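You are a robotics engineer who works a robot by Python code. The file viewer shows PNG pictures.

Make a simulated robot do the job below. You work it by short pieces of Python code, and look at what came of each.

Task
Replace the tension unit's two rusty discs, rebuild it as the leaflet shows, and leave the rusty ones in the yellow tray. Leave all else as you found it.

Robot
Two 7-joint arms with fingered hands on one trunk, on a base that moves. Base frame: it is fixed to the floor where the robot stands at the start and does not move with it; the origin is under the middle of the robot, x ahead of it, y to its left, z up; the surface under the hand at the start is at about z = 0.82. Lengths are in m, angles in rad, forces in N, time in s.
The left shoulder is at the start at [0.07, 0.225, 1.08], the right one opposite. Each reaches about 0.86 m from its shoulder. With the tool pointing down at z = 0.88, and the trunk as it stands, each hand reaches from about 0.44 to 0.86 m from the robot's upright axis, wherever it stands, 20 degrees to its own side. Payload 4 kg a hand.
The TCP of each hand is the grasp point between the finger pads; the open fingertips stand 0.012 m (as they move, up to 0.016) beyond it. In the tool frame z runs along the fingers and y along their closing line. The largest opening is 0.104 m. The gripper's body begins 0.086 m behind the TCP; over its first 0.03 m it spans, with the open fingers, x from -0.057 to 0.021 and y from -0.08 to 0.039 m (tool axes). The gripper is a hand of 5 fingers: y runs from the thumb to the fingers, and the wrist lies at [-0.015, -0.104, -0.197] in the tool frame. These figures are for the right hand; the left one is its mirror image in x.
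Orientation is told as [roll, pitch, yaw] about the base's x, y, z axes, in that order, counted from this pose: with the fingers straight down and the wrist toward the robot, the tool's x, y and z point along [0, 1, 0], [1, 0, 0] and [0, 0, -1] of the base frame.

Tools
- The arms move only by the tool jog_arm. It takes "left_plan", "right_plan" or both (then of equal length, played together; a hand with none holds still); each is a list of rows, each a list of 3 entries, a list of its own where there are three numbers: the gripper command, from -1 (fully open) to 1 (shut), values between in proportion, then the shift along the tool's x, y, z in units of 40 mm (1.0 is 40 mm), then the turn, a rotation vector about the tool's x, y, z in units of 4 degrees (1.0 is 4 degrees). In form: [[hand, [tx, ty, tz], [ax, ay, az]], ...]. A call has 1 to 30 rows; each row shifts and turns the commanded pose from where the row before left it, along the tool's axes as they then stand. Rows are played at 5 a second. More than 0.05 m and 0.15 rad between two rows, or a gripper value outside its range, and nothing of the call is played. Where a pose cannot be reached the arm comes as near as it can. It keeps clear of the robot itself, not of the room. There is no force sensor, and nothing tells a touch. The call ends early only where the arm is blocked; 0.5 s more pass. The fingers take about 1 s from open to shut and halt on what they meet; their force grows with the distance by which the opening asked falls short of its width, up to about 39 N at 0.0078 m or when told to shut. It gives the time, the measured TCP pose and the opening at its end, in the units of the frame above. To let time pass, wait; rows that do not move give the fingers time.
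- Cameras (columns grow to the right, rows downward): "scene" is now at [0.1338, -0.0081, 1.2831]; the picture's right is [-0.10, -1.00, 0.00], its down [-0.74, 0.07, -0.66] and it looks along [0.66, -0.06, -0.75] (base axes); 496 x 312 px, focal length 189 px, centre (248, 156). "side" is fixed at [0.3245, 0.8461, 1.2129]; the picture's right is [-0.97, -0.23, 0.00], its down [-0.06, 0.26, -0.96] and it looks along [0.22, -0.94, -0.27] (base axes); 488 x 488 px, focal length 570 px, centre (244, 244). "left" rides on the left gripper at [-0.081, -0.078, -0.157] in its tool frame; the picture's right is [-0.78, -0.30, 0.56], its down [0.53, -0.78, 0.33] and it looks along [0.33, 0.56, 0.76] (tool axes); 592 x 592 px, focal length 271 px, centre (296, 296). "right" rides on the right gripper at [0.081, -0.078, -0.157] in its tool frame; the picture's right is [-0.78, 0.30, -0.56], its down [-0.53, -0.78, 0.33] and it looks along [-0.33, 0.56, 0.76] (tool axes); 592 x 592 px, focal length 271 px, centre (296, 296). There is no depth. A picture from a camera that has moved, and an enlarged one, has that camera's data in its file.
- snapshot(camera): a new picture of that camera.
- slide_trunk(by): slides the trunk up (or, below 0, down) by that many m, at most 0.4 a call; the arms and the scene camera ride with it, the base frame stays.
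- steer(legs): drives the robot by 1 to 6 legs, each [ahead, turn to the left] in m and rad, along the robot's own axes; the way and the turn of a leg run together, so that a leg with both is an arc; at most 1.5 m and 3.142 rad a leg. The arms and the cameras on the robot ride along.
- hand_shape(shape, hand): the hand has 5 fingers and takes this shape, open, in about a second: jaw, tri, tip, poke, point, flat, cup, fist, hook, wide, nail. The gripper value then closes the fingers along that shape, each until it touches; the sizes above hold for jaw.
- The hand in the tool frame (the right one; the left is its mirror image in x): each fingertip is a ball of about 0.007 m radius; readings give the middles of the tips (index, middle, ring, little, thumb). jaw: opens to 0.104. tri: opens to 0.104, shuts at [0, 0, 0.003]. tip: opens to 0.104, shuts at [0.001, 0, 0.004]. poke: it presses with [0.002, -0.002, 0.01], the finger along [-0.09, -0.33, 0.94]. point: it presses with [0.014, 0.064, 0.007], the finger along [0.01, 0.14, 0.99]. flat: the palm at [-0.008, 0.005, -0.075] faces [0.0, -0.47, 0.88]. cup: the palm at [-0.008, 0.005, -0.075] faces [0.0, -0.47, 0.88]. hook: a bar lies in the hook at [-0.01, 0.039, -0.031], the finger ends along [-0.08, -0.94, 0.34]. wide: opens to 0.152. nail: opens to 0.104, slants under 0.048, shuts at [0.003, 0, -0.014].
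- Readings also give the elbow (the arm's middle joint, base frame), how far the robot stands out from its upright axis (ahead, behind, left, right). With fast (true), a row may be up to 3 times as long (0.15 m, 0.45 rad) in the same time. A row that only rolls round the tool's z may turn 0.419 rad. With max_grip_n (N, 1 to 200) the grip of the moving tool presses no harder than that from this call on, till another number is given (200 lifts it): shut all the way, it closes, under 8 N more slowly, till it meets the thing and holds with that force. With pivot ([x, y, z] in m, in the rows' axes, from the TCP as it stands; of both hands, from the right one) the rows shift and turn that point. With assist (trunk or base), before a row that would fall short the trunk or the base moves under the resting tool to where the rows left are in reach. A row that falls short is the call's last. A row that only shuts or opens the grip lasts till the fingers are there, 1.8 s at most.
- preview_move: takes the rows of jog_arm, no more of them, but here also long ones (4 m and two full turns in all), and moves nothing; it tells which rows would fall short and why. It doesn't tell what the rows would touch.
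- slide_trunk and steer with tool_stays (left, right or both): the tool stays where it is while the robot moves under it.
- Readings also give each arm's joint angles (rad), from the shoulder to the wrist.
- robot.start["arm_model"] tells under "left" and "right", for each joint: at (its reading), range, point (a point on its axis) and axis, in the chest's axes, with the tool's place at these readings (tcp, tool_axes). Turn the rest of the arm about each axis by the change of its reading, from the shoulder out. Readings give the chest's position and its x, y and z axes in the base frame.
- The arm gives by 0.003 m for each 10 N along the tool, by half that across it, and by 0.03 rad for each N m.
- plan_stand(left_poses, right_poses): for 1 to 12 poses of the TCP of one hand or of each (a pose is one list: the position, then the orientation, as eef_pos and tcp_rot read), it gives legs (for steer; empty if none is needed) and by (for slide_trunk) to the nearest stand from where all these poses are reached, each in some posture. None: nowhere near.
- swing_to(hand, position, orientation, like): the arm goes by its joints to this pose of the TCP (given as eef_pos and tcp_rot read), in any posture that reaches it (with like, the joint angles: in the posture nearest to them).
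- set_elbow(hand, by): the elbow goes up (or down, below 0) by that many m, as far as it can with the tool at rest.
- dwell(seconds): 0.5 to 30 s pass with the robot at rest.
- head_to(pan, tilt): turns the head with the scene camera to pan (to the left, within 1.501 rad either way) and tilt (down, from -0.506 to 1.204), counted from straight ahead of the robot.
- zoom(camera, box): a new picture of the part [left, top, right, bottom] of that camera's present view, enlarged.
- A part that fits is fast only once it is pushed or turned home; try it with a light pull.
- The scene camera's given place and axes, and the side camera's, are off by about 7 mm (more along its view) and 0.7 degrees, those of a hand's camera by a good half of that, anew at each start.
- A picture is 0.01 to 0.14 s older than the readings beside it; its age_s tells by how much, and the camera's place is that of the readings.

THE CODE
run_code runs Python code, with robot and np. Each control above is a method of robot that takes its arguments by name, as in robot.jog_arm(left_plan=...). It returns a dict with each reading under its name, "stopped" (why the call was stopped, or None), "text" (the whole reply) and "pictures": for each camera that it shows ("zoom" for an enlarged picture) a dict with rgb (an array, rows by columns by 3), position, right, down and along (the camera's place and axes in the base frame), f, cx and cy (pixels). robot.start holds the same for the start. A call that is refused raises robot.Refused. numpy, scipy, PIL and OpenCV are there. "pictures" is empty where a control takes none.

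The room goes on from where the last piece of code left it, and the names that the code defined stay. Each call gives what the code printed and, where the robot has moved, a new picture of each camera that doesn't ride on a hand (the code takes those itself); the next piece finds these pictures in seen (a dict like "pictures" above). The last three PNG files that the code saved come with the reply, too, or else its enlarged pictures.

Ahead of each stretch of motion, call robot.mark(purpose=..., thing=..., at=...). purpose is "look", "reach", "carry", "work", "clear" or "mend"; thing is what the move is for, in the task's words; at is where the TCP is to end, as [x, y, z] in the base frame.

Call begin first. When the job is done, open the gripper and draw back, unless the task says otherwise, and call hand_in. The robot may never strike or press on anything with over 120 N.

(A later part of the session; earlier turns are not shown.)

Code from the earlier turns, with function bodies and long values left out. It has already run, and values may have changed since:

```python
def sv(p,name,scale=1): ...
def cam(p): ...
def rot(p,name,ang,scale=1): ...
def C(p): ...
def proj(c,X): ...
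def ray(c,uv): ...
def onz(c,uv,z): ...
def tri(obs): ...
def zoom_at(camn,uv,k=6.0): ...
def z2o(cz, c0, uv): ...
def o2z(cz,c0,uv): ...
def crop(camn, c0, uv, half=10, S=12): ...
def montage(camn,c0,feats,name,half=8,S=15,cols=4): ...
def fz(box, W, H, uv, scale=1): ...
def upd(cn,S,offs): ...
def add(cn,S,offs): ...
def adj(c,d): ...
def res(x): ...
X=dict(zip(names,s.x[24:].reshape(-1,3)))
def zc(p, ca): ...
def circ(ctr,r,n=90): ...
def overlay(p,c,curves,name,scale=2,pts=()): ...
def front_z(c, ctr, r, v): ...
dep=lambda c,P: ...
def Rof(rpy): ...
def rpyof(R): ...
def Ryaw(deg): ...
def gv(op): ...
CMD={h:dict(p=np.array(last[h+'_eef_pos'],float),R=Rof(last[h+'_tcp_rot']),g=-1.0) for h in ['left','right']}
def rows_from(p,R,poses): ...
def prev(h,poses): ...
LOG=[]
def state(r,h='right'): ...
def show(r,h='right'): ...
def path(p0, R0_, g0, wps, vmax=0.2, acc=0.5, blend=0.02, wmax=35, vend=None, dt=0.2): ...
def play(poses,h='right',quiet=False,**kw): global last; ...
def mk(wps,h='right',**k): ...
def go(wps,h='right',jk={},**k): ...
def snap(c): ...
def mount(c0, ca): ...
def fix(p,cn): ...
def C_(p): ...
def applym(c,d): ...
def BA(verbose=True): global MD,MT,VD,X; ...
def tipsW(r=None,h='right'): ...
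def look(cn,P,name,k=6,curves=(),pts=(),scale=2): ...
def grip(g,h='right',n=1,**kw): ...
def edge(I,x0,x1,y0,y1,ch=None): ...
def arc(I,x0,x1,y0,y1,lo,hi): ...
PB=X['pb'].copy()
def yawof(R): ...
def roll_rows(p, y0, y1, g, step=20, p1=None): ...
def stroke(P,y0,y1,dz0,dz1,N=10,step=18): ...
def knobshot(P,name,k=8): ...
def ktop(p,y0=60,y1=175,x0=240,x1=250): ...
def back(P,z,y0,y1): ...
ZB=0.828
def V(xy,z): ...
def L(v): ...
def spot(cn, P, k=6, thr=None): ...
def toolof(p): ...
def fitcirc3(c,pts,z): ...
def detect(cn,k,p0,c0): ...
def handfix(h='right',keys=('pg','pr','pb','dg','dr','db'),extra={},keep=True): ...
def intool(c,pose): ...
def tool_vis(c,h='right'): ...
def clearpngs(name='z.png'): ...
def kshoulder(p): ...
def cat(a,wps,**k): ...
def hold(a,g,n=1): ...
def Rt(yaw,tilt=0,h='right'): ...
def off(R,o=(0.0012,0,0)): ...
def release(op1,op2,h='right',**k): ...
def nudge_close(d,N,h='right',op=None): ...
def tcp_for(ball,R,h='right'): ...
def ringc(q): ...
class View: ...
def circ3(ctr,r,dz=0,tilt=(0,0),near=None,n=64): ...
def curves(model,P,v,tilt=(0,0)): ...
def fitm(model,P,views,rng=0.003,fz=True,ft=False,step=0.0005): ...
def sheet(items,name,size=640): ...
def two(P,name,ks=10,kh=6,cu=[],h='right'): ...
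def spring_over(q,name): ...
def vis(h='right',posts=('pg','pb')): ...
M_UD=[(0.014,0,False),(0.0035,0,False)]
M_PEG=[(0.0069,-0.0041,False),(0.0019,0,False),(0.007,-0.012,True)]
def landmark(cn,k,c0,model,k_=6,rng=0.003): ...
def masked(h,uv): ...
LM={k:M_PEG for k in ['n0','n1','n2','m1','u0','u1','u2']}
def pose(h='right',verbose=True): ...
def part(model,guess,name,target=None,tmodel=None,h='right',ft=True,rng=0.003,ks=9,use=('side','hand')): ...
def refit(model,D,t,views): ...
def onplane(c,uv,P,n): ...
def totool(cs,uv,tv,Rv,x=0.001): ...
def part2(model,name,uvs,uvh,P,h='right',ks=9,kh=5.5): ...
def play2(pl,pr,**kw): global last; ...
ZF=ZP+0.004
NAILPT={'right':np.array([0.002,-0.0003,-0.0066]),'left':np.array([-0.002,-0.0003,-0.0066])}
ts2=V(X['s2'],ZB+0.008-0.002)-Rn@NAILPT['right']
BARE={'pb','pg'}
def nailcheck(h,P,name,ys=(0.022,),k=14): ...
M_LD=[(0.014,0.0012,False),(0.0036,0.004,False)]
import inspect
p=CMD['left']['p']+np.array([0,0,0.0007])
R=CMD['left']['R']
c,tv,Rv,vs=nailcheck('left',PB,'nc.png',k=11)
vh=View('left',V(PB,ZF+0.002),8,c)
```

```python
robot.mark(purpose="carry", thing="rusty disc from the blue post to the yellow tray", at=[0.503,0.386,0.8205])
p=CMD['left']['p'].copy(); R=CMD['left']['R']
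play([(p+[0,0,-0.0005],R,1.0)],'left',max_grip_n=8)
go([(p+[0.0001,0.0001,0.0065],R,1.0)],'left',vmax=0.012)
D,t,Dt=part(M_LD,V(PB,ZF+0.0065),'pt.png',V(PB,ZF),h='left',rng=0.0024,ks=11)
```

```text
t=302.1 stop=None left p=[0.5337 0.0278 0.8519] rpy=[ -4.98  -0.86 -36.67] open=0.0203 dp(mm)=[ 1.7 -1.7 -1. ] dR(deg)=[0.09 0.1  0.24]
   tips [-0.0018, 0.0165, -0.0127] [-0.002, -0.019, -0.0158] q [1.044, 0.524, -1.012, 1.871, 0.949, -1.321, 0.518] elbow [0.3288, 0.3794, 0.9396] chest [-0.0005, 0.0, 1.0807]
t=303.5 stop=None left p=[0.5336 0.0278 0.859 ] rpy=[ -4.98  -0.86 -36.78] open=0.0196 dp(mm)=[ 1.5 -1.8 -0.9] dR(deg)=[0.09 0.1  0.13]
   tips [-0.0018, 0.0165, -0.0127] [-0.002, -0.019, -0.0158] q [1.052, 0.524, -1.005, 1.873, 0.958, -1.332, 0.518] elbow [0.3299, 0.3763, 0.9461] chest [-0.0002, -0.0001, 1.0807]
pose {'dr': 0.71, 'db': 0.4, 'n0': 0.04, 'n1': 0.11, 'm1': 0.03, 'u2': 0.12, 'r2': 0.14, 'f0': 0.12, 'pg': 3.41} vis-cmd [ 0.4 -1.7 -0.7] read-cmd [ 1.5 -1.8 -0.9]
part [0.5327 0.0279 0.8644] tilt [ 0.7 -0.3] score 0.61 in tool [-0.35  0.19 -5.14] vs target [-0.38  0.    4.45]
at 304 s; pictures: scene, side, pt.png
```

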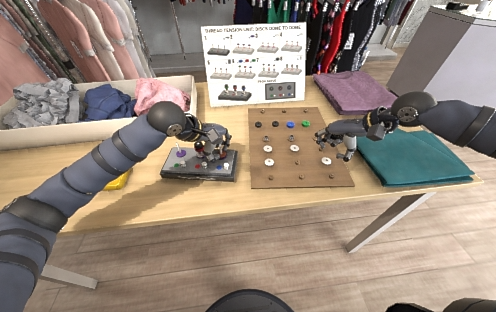

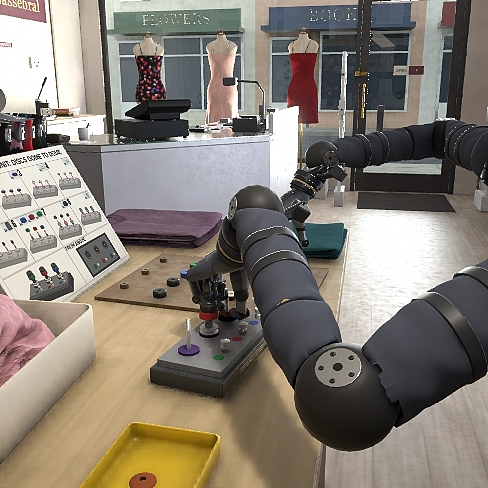

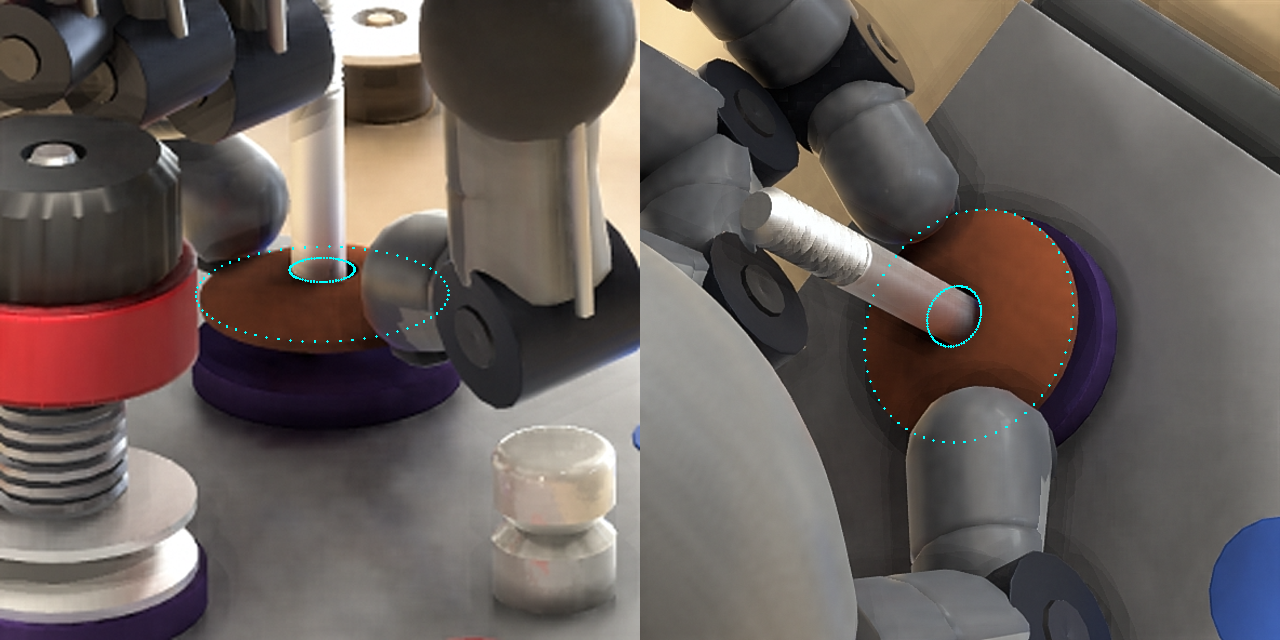

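```python
BARE.discard('pg') if isinstance(BARE,set) else None
print(BARE)
c,tv,Rv=pose('left'); n=tv+Rv@NAILPT['left']; print((n-V(PB,ZF))*1000)
vs=View('side',V(PB,ZF+0.006),13); overlay(vs.p,vs.c,[],'nc.png',scale=2.4)
vh=View('left',V(PB,ZF+0.006),8,c); overlay(vh.p,vh.c,[],'nh.png',scale=1.6)
```

```text
{'pb'}
pose {'dr': 0.11, 'db': 0.08, 'n0': 0.13, 'n1': 0.07, 'm1': 0.05, 'u2': 0.09, 'r2': 0.08, 'f0': 0.17} vis-cmd [ 0.4 -1.7 -1.2] read-cmd [ 1.5 -1.8 -0.9]
[-0.14965113 -0.39678483  4.86378415]
at 304 s; pictures: nc.png, nh.png
```

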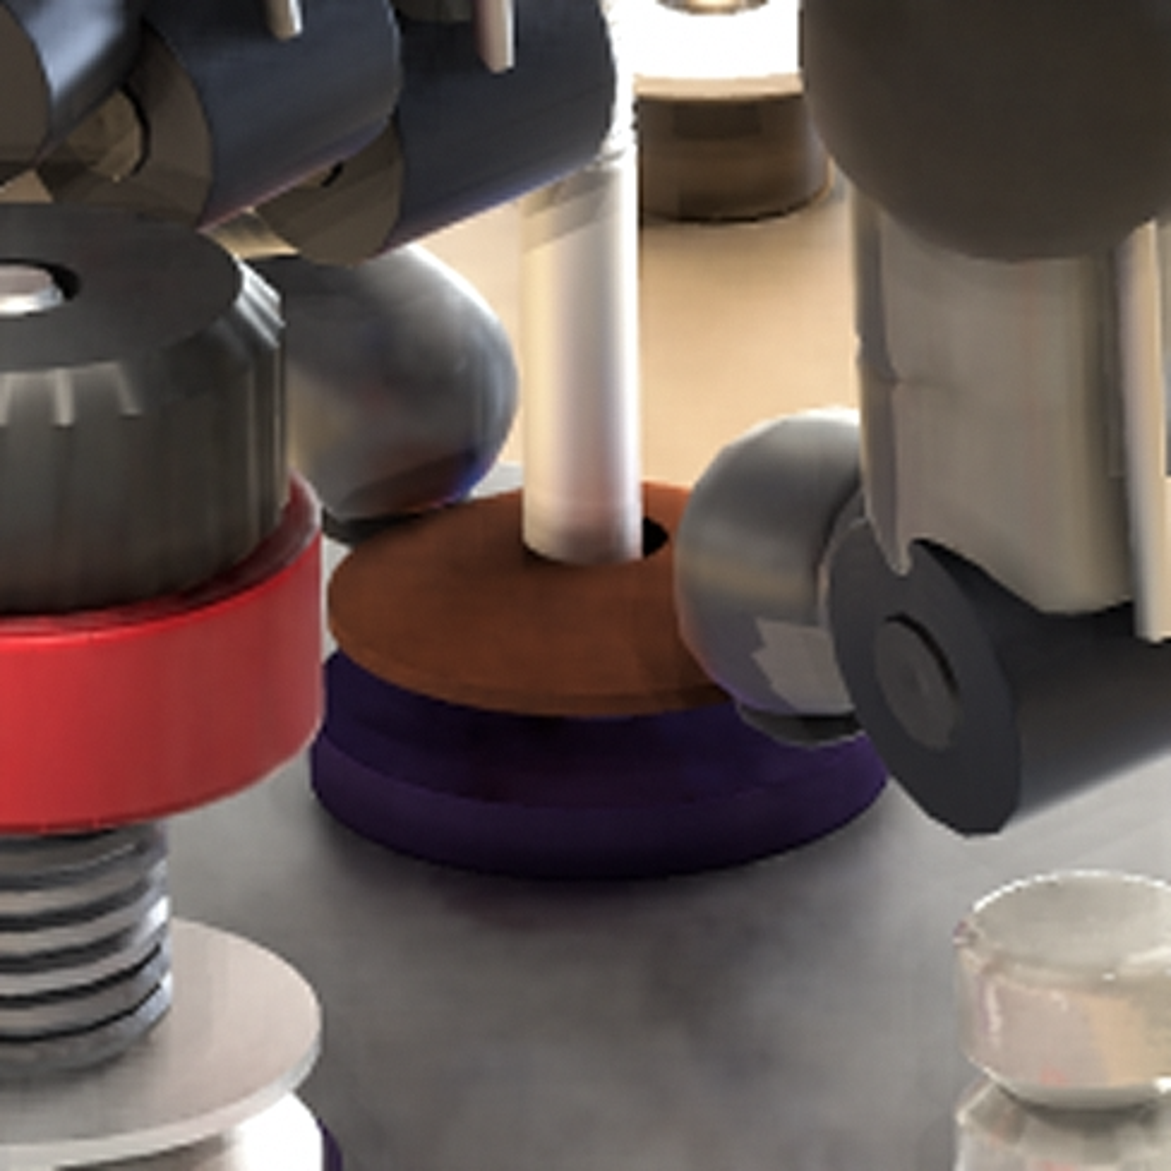

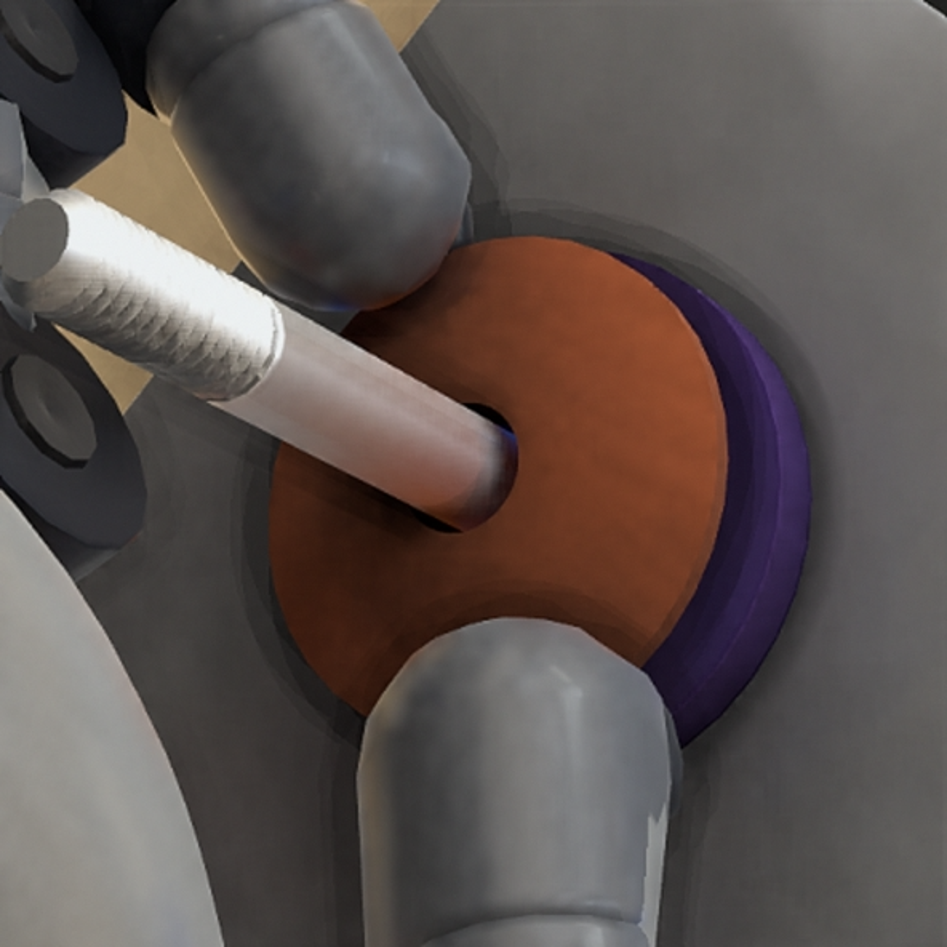

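```python
BARE.add('pg')
p=CMD['left']['p'].copy(); R=CMD['left']['R']
go([(p+[0.0004,0.0001,0.020],R,1.0)],'left',vmax=0.025)
BARE.discard('pg')
D,t,Dt=part(M_LD,V(PB,ZF+0.025),'pt.png',V(PB,ZF),h='left',rng=0.0024,ks=11)
BARE.add('pg')
```

```text
t=304.8 stop=None left p=[0.5335 0.0278 0.8784] rpy=[ -4.98  -0.86 -36.78] open=0.0195 dp(mm)=[ 1.  -1.9 -1.5] dR(deg)=[0.09 0.1  0.13]
   tips [-0.0018, 0.0165, -0.0127] [-0.002, -0.019, -0.0158] q [1.089, 0.518, -0.986, 1.878, 0.991, -1.372, 0.525] elbow [0.3372, 0.3733, 0.9543] chest [-0.0002, -0.0001, 1.0807]
pose {'dr': 0.04, 'db': 0.03, 'n0': 0.22, 'n1': 0.16, 'm1': 0.55, 'r2': 2.21} vis-cmd [-0.3 -1.6 -1. ] read-cmd [ 1.  -1.9 -1.5]
part [0.5326 0.0281 0.8836] tilt [ 0.6 -0.8] score 0.61 in tool [-0.18  0.4  -4.75] vs target [-0.45  0.2  23.7 ]
at 305 s; pictures: scene, side, pt.png
```

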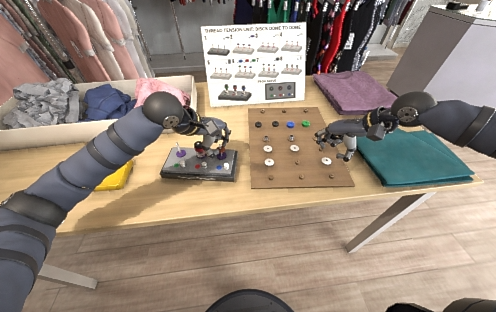

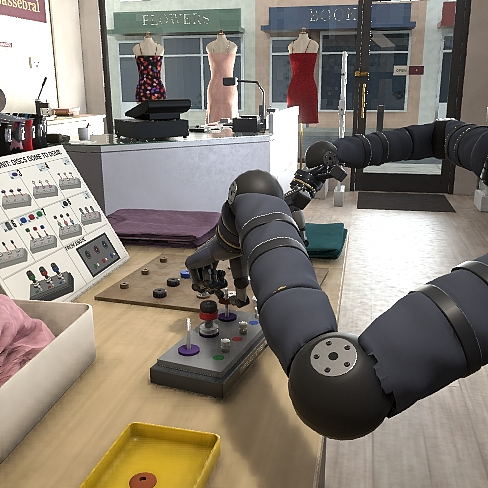

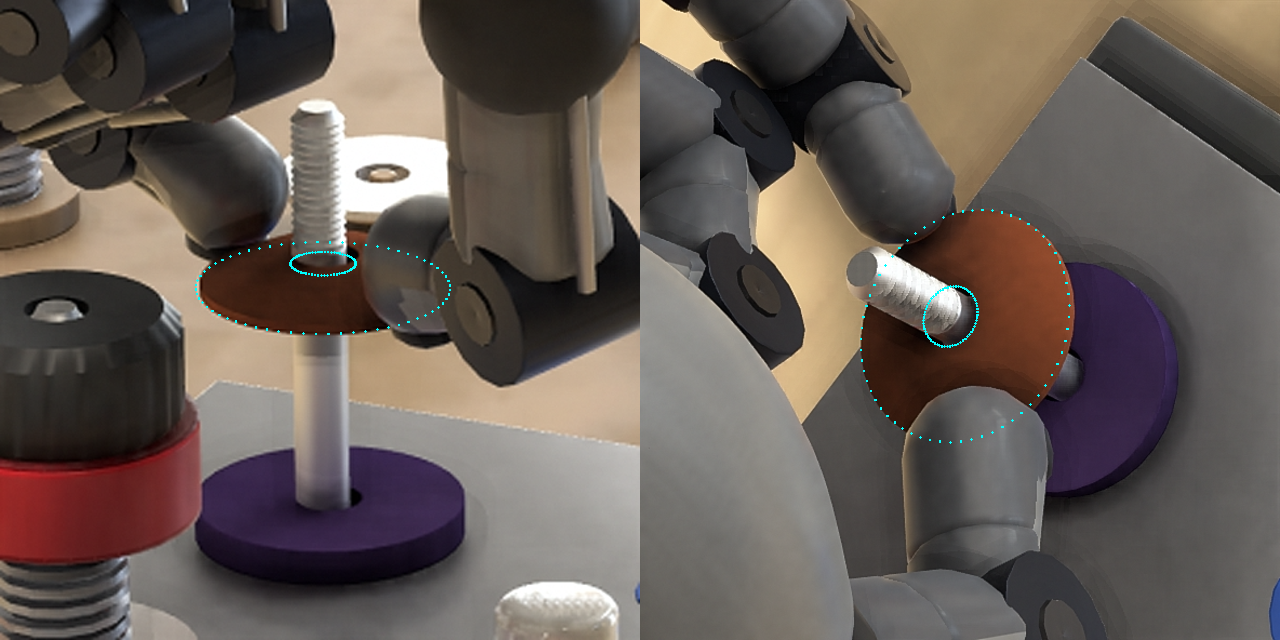

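```python
p=CMD['left']['p'].copy(); R=CMD['left']['R']
Rtr=Rt(-75,0,'left')
r=go([(p+[0.0005,0.0,0.006],R,1.0),(p+[0.0006,0.0002,0.031],R,1.0)],'left',vmax=0.025)
if r['left_opening']>0.017:
    wps=[(np.array([0.533,0.045,0.932]),R,1.0),(np.array([0.520,0.20,0.935]),Rt(-58,2,'left'),1.0),(np.array([0.504,0.375,0.90]),Rtr,1.0),(np.array([0.503,0.387,0.865]),Rtr,1.0),(np.array([0.503,0.387,0.8235]),Rtr,1.0)]
    ps=mk(wps,'left',vmax=0.16); print(len(ps)); print(prev('left',ps))
```

```text
t=306.6 stop=None left p=[0.5328 0.0276 0.9104] rpy=[ -4.98  -0.86 -36.78] open=0.0195 dp(mm)=[-0.3 -2.3 -0.5] dR(deg)=[0.09 0.1  0.13]
   tips [-0.0018, 0.0165, -0.0127] [-0.002, -0.019, -0.0158] q [1.145, 0.504, -0.958, 1.874, 1.037, -1.428, 0.532] elbow [0.3431, 0.3682, 0.9667] chest [-0.0002, -0.0001, 1.0807]
16
every row is in reach
left fingertips at the last pose, as now bent (base frame): [[0.505, 0.368, 0.836], [0.51, 0.39, 0.881], [0.525, 0.396, 0.888], [0.537, 0.399, 0.893], [0.496, 0.403, 0.838]]
at 307 s; pictures: scene, side
```

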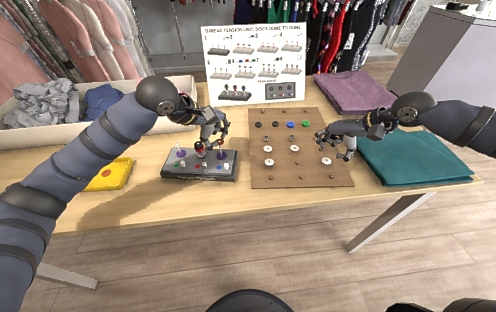

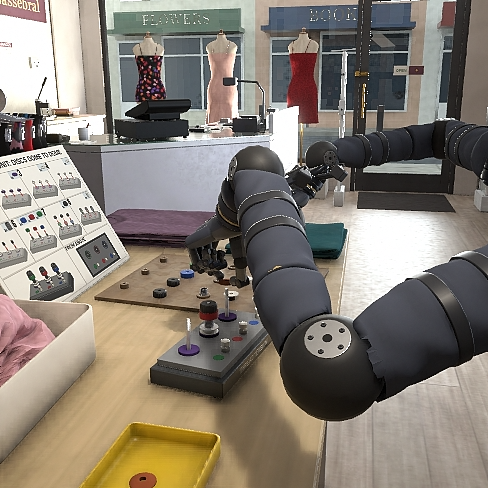

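```python
wps=[(np.array([0.533,0.045,0.932]),R,1.0),(np.array([0.520,0.20,0.935]),Rt(-58,2,'left'),1.0),(np.array([0.504,0.375,0.90]),Rtr,1.0),(np.array([0.503,0.387,0.865]),Rtr,1.0),(np.array([0.503,0.387,0.8235]),Rtr,1.0)]
go(wps,'left',vmax=0.14)
vs=View('side',np.array([0.515,0.385,0.83]),4); overlay(vs.p,vs.c,[],'nc.png',scale=2)
vh=View('left',np.array([0.51,0.385,0.828]),3); overlay(vh.p,vh.c,[],'nh.png',scale=1.4)
```

```text
t=310.4 stop=None left p=[0.5036 0.3847 0.8215] rpy=[-6.000e-02  0.000e+00 -7.483e+01] open=0.0192 dp(mm)=[ 0.6 -2.3 -2. ] dR(deg)=[-0.01  0.06  0.17]
   tips [-0.0018, 0.0165, -0.0127] [-0.002, -0.019, -0.0158] q [0.759, 1.145, -0.641, 1.478, 1.836, -1.426, -1.148] elbow [0.1838, 0.5205, 0.9859] chest [0.0002, -0.0007, 1.0817]
at 310 s; pictures: scene, side, nc.png, nh.png
```

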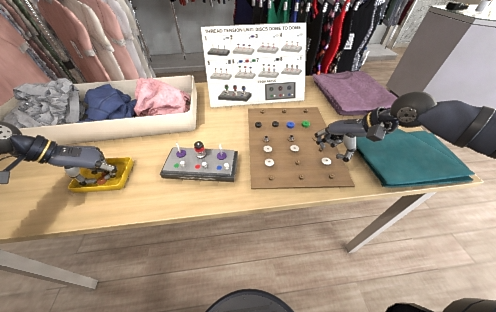

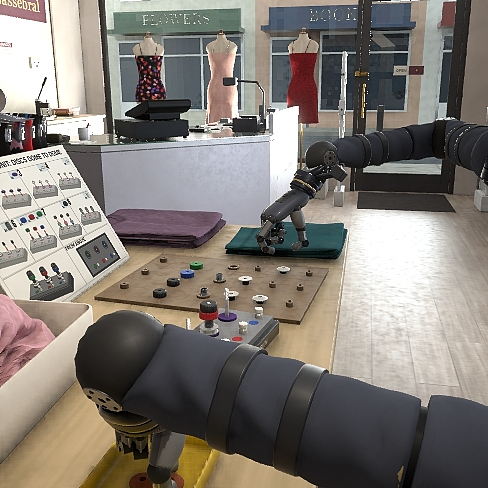

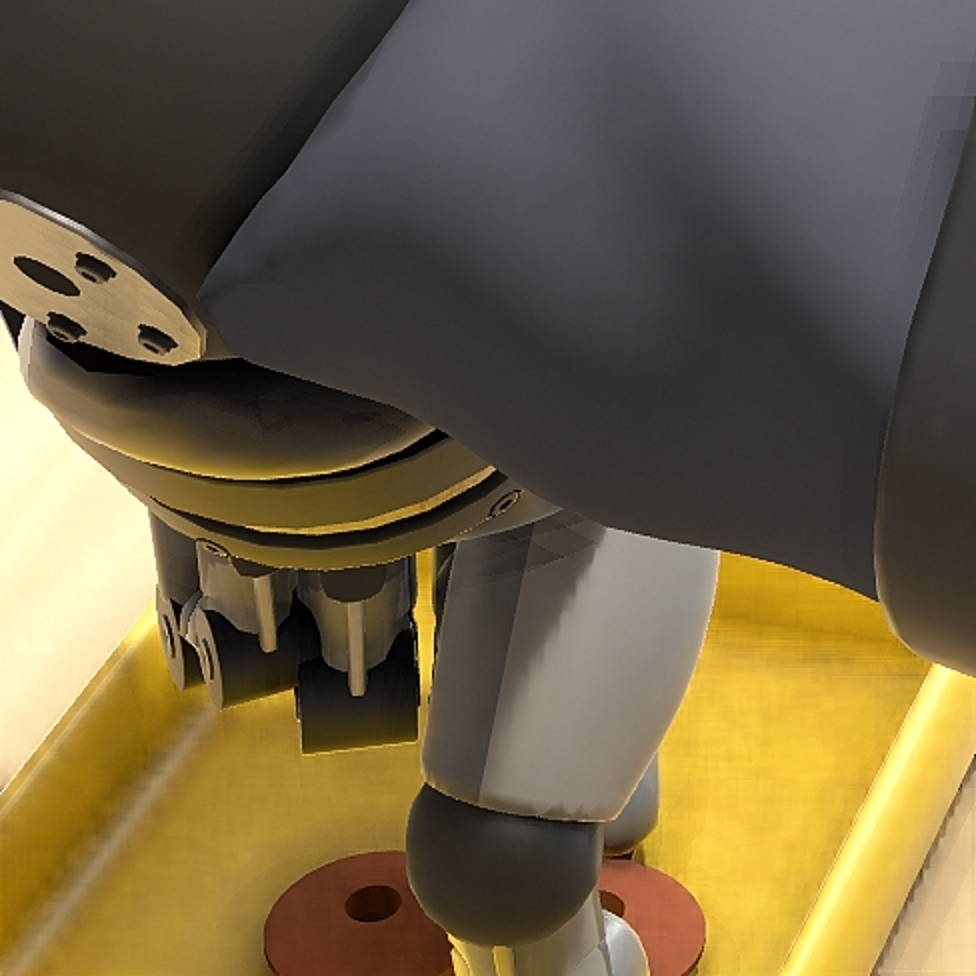

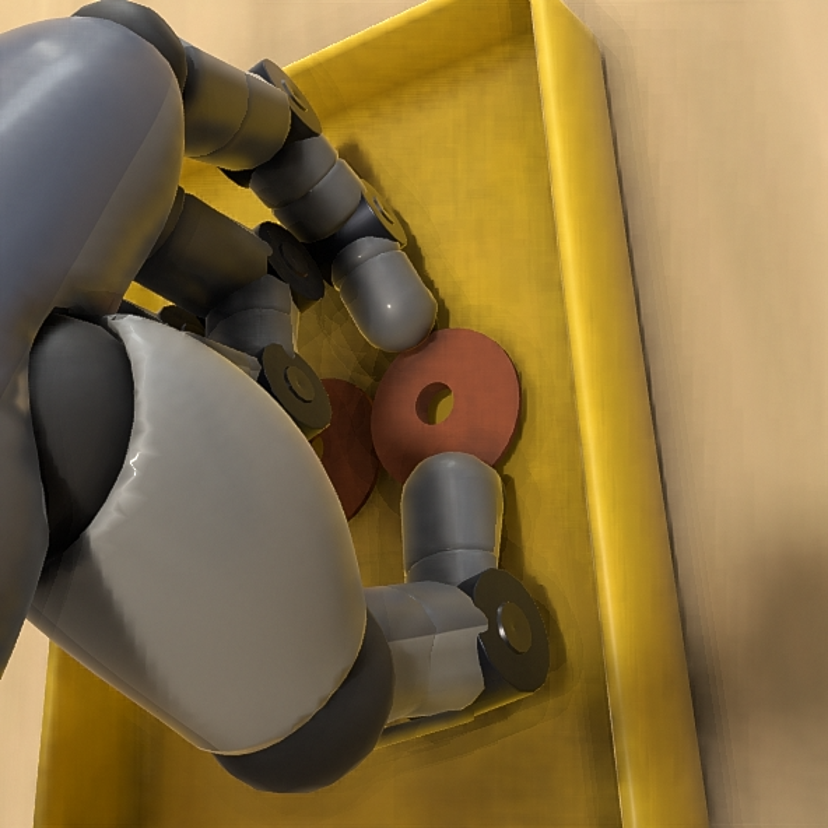

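```python
p=CMD['left']['p'].copy(); R=CMD['left']['R']
play([(p+[0,0,-0.0022],R,1.0)],'left',quiet=True)
robot.mark(purpose="clear", thing="rusty disc in the yellow tray", at=[0.50,0.45,1.13])
release(0.026,0.033,'left')
g=CMD['left']['g']
wps=[(np.array([0.503,0.387,0.88]),R,g),(np.array([0.50,0.45,1.13]),Rt(-25,0,'left'),g)]
go(wps,'left',vmax=0.2)
vs=View('side',np.array([0.518,0.385,0.83]),4); overlay(vs.p,vs.c,[],'nc.png',scale=2)
print(ts2, CMD['right'])
```

```text
t=315.1 stop=None left p=[0.4977 0.4481 1.1293] rpy=[  0.06   0.   -24.92] open=0.0331 dp(mm)=[-2.3 -1.9 -0.7] dR(deg)=[ 0.05 -0.02  0.08]
   tips [-0.0019, 0.024, -0.013] [-0.0019, -0.0252, -0.0154] q [1.478, 1.15, -0.562, 1.457, 1.515, -1.845, -0.164] elbow [0.2142, 0.5207, 1.0846] chest [-0.0002, 0.0015, 1.0821]
[ 0.49421634 -0.29919541  0.8272508 ] {'p': array([ 0.49421634, -0.29919541,  0.868     ]), 'R': array([[-5.71393805e-01,  8.19152044e-01, -4.99904803e-02],
       [ 8.16034923e-01,  5.73576436e-01,  7.13938048e-02],
       [ 8.71557427e-02, -6.93889390e-18, -9.96194698e-01]]), 'g': 0.23076923076923073}
at 315 s; pictures: scene, side, nc.png
```

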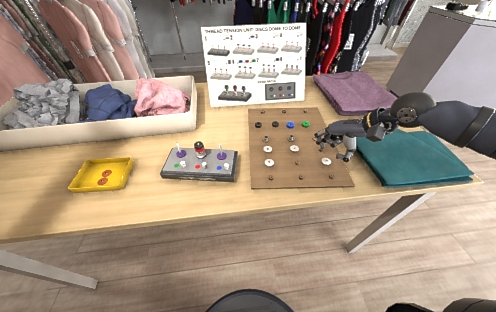

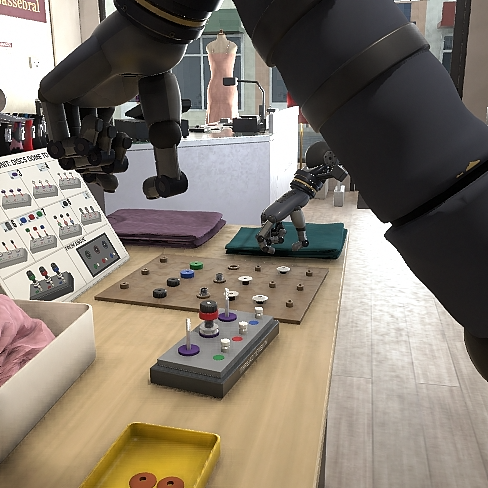

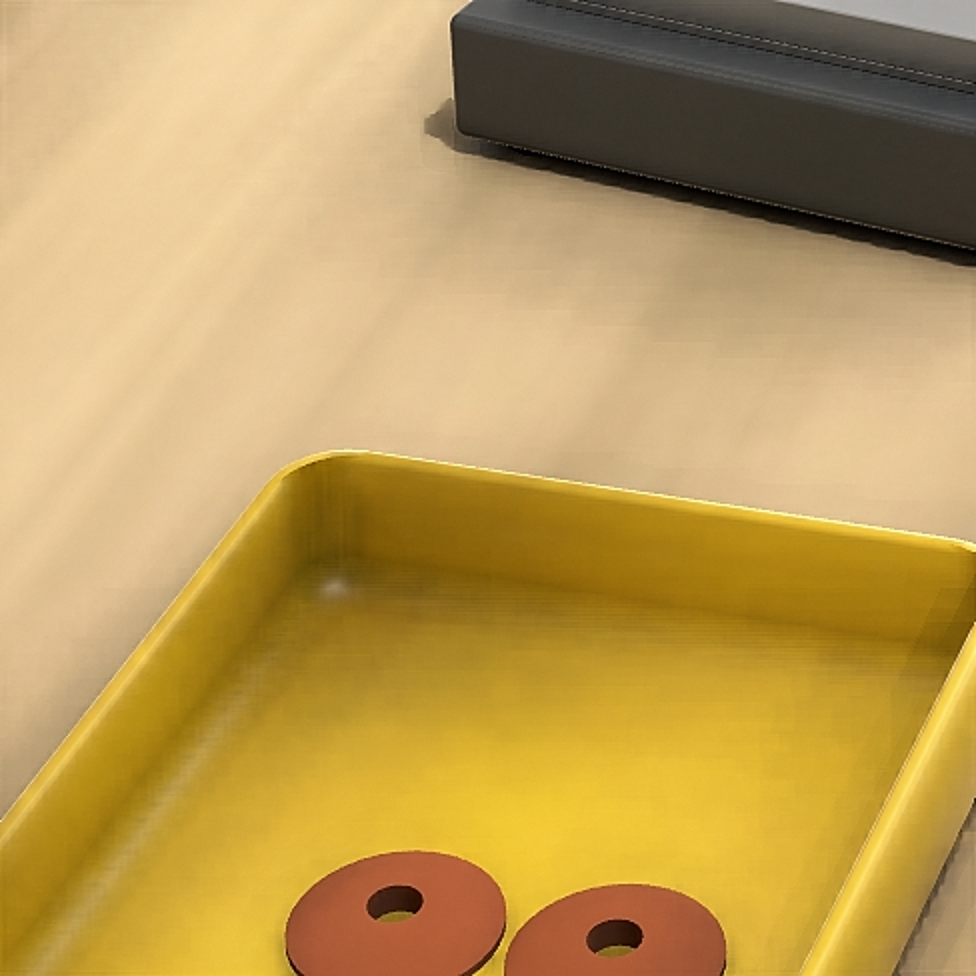

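```python
from PIL import Image
z=robot.zoom(camera='scene',box=[196,15,316,115]); Image.fromarray(z['pictures']['zoom']['rgb']).resize((1200,1000),Image.LANCZOS).save('leaf.png')
vs=View('side',np.array([0.58,-0.2,0.835]),3.2); overlay(vs.p,vs.c,[],'brd.png',scale=2.4)
c,tv,Rv=pose('right')
vh=View('right',V(X['s2'][:2],ZB+0.009),5,c); overlay(vh.p,vh.c,curves(M_LD,V(X['s2'][:2],ZB+0.008),vh),'nh.png',scale=1.5)
print(X['s2'],X['s0'],NAILPT,M_LD,M_UD,M_PEG, LM.keys())
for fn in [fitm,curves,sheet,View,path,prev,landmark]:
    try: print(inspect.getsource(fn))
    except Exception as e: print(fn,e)
```

```text
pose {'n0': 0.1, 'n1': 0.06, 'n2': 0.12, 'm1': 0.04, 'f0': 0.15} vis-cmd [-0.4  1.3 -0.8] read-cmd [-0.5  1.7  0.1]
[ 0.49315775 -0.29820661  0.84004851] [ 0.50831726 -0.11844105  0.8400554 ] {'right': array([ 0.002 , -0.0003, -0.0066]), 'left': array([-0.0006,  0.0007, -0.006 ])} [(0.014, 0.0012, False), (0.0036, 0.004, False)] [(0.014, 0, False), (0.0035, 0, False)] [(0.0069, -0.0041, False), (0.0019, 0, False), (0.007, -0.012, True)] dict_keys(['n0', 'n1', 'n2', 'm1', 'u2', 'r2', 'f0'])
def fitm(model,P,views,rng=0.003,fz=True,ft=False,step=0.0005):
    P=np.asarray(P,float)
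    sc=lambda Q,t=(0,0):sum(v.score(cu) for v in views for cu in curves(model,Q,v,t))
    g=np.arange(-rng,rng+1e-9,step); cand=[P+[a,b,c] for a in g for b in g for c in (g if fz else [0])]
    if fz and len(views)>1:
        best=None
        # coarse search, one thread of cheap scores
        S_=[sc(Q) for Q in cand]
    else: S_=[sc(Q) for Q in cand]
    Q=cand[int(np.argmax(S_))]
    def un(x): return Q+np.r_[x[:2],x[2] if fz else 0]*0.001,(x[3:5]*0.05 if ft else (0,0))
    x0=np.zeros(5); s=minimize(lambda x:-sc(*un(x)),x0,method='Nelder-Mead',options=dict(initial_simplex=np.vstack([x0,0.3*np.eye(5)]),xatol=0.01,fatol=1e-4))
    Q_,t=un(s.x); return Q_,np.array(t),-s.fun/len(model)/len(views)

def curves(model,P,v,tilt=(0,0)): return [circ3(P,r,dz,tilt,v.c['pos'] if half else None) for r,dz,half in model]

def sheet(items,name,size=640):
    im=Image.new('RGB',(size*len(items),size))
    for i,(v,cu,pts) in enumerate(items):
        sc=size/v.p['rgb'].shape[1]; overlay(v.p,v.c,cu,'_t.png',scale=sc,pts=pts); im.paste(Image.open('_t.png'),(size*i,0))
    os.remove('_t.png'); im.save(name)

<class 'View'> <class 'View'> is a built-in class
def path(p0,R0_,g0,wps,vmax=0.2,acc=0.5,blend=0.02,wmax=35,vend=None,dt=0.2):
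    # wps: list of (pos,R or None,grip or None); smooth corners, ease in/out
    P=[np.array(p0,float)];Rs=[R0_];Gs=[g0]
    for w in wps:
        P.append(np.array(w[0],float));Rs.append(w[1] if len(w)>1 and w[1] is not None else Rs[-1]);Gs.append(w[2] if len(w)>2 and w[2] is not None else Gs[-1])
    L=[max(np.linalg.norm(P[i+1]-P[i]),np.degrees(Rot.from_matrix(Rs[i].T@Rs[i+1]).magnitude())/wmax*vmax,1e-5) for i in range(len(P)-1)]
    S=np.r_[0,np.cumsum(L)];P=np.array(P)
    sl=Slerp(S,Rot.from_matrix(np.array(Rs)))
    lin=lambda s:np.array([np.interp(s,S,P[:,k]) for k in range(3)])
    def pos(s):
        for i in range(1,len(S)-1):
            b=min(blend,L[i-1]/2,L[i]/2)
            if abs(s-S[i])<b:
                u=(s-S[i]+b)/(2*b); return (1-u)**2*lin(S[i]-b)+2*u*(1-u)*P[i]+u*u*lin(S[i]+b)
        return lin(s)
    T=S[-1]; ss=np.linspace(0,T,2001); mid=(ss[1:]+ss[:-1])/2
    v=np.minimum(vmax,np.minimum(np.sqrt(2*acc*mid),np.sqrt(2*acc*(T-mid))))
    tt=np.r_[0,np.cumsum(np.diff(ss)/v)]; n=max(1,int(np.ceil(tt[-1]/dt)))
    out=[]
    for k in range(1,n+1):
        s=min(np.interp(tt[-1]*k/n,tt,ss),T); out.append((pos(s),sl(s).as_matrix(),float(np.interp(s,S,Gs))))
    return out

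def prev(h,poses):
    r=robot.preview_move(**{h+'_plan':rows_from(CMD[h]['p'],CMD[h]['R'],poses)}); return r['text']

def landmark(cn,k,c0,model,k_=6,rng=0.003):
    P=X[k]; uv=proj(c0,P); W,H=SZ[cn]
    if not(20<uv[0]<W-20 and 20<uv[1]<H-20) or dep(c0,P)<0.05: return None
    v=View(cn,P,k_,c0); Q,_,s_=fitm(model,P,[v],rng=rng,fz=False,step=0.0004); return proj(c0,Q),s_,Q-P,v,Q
at 315 s; pictures: leaf.png, brd.png, nh.png
```

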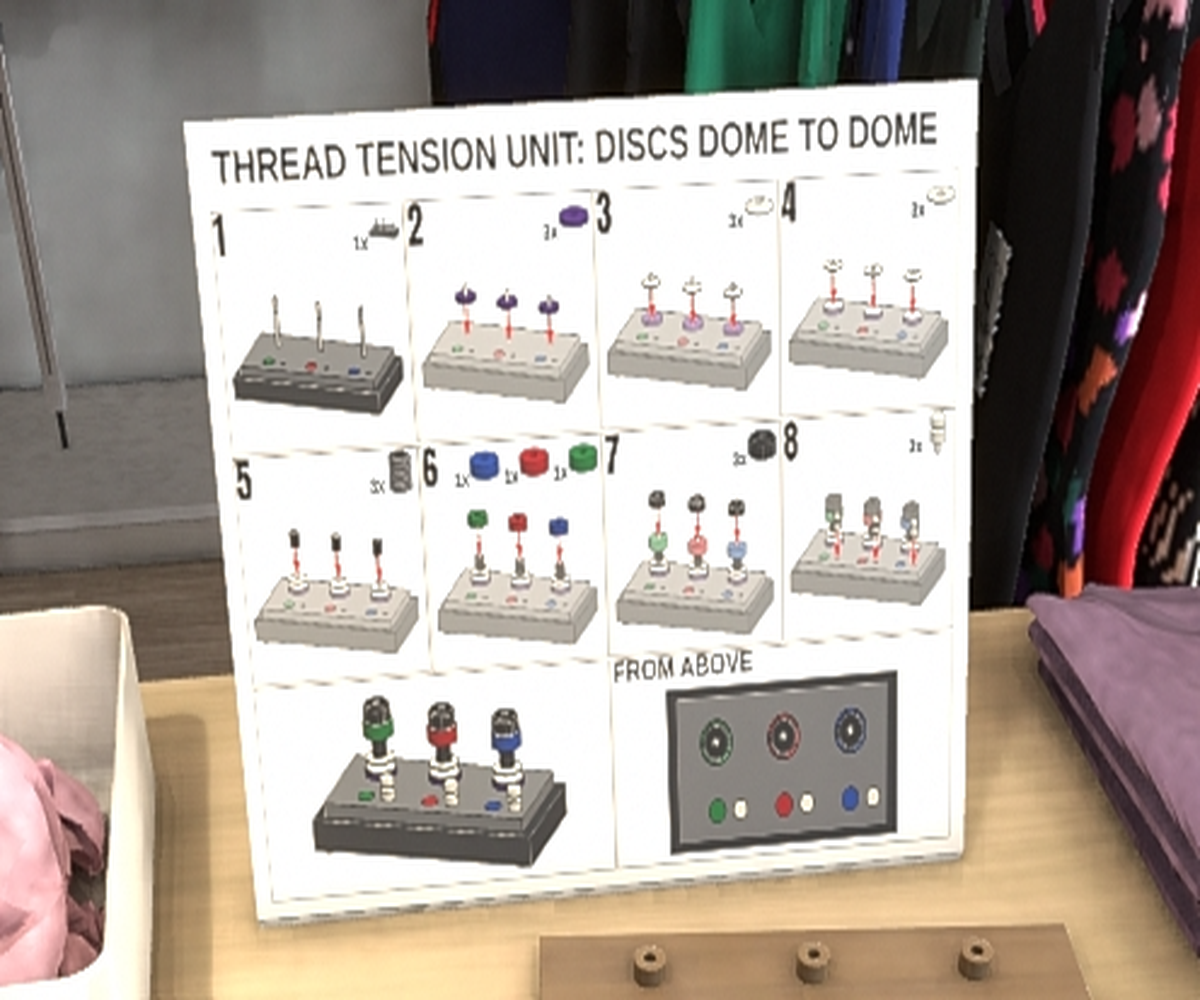

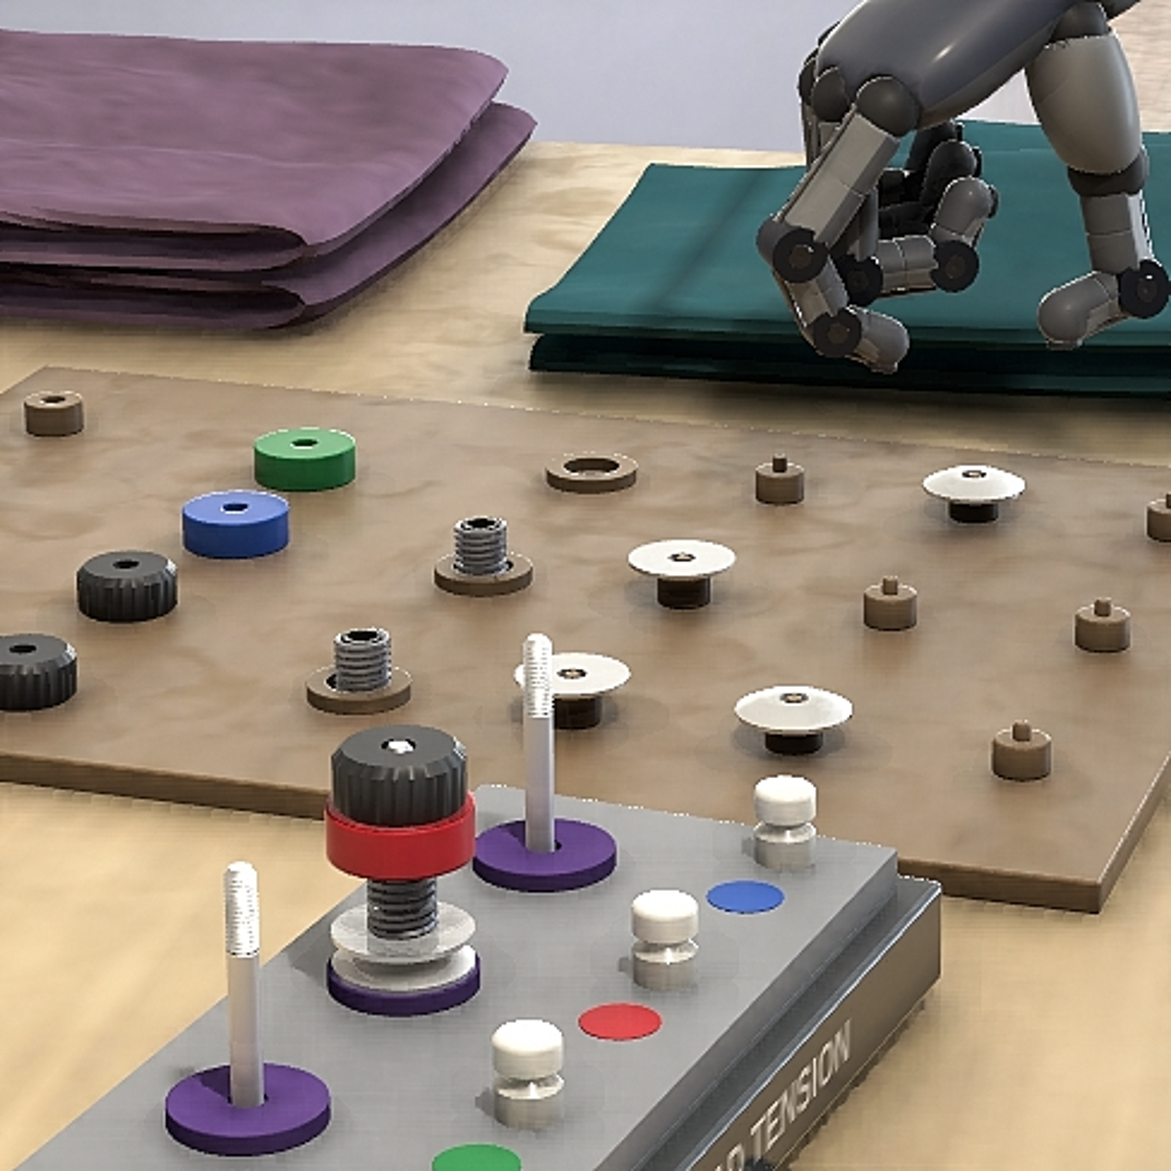

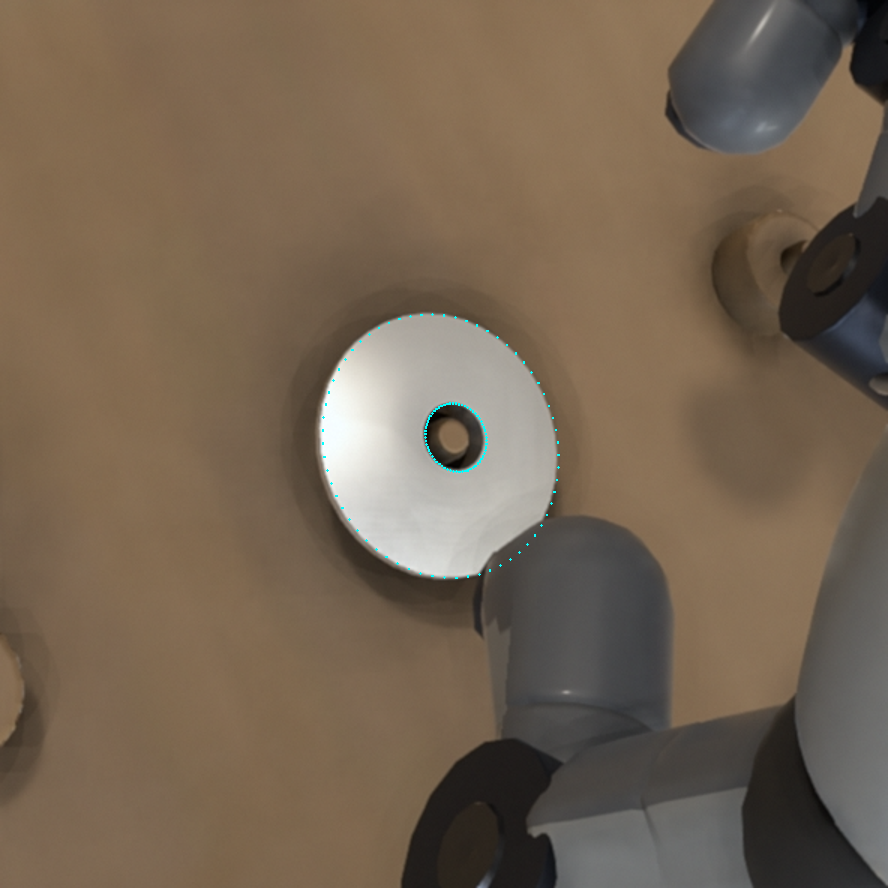

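```python
robot.mark(purpose="reach", thing="new disc (spare) for the green post", at=[float(x) for x in ts2])
Rn=CMD['right']['R'].copy()
err=np.array([-0.0004,0.0013,-0.0008])
go([(ts2-err,Rn,None)],'right',vmax=0.06)
def ncheck(P,name,h='right',ks=12,model=None):
    c,tv,Rv=pose(h); n=tv+Rv@NAILPT[h]; print('nail point - P',np.round((n-P)*1000,2))
    vs=View('side',P+[0,0,0.002],ks); vh=View(h,P,6,c)
    sheet([(v,curves(model,P,v) if model else [],[]) for v in (vs,vh)],name); return c,tv,Rv,n
S2=V(X['s2'][:2],ZB+0.008)
c,tv,Rv,n=ncheck(S2,'pt.png',model=M_LD)
```

```text
t=316.5 stop=None right p=[ 0.4934 -0.2997  0.8282] rpy=[ 4.93  0.   34.61] open=0.0387 dp(mm)=[-1.2  0.8  0.1] dR(deg)=[-0.06 -0.04 -0.39]
   tips [0.0005, 0.0273, -0.013] [0.0018, -0.0284, -0.0137] q [1.689, 1.337, -1.895, 1.944, 1.623, -0.723, -0.023] elbow [0.1639, -0.5438, 1.0889] chest [-0.0, 0.0015, 1.0821]
pose {'n2': 0.08, 'm1': 0.13, 'f0': 0.06} vis-cmd [-0.4  0.9 -1.2] read-cmd [-1.2  0.8  0.1]
nail point - P [ 0.03 -0.36 -2.37]
at 317 s; pictures: scene, side, pt.png
```

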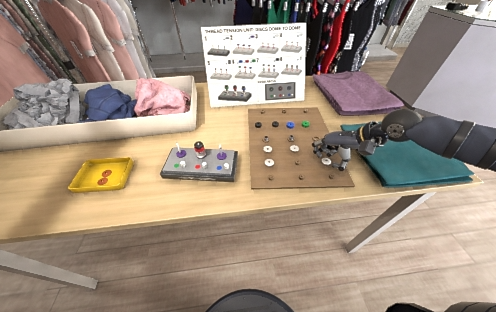

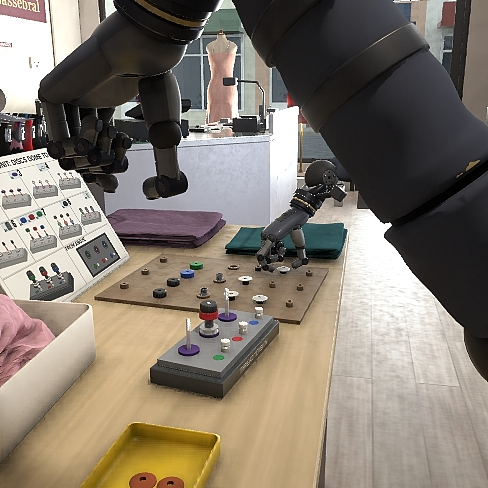

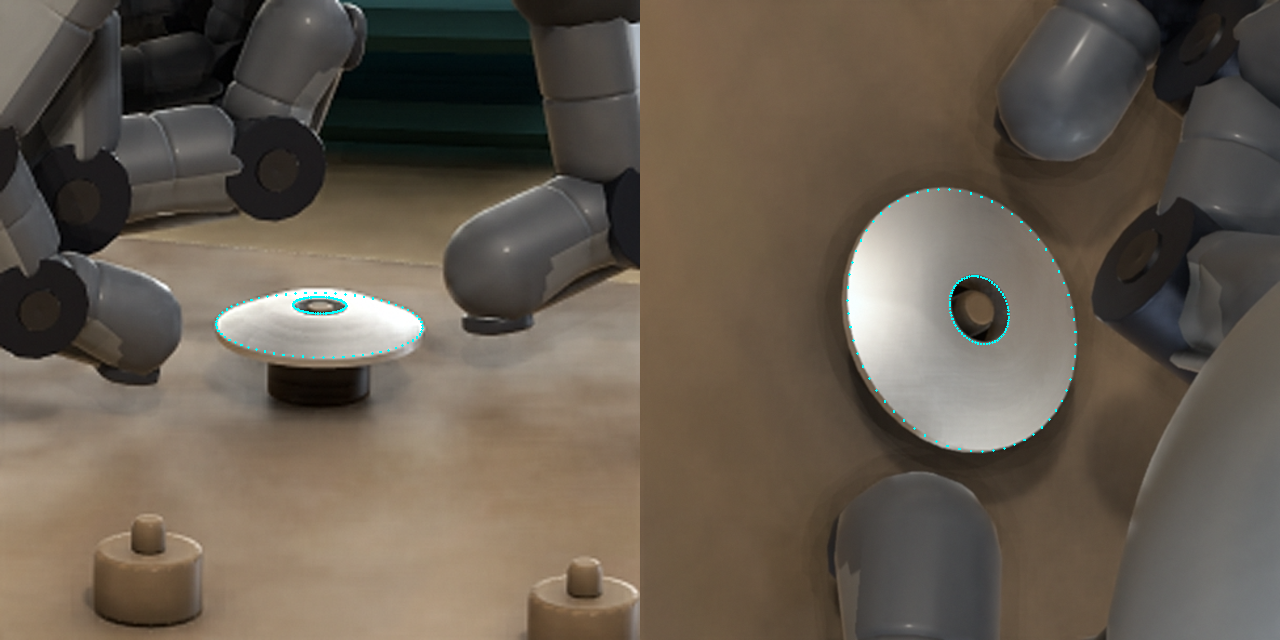

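```python
nudge_close([0,0.0002,0.0003],5,'right')
D,t,Dt=part(M_LD,S2,'pt.png',S2,h='right',rng=0.0024,ks=12)
```

```text
t=318.0 stop=None right p=[ 0.492  -0.2996  0.8284] rpy=[ 4.93  0.   34.61] open=0.0202 dp(mm)=[-2.6  0.7  0. ] dR(deg)=[-0.06 -0.04 -0.39]
   tips [0.0031, 0.0155, -0.0138] [0.0025, -0.0194, -0.0153] q [1.691, 1.339, -1.895, 1.944, 1.623, -0.723, -0.023] elbow [0.1639, -0.5438, 1.0889] chest [-0.0001, 0.0015, 1.0821]
pose {'n2': 0.05, 'm1': 0.12, 'f0': 0.05} vis-cmd [ 0.   1.  -0.9] read-cmd [-2.6  0.7  0. ]
part [ 0.4924 -0.2989  0.8359] tilt [ 0.1 -0.2] score 0.83 in tool [ 2.34 -1.61 -8.28] vs target [-0.8  -0.65 -0.1 ]
at 318 s; pictures: scene, side, pt.png
```

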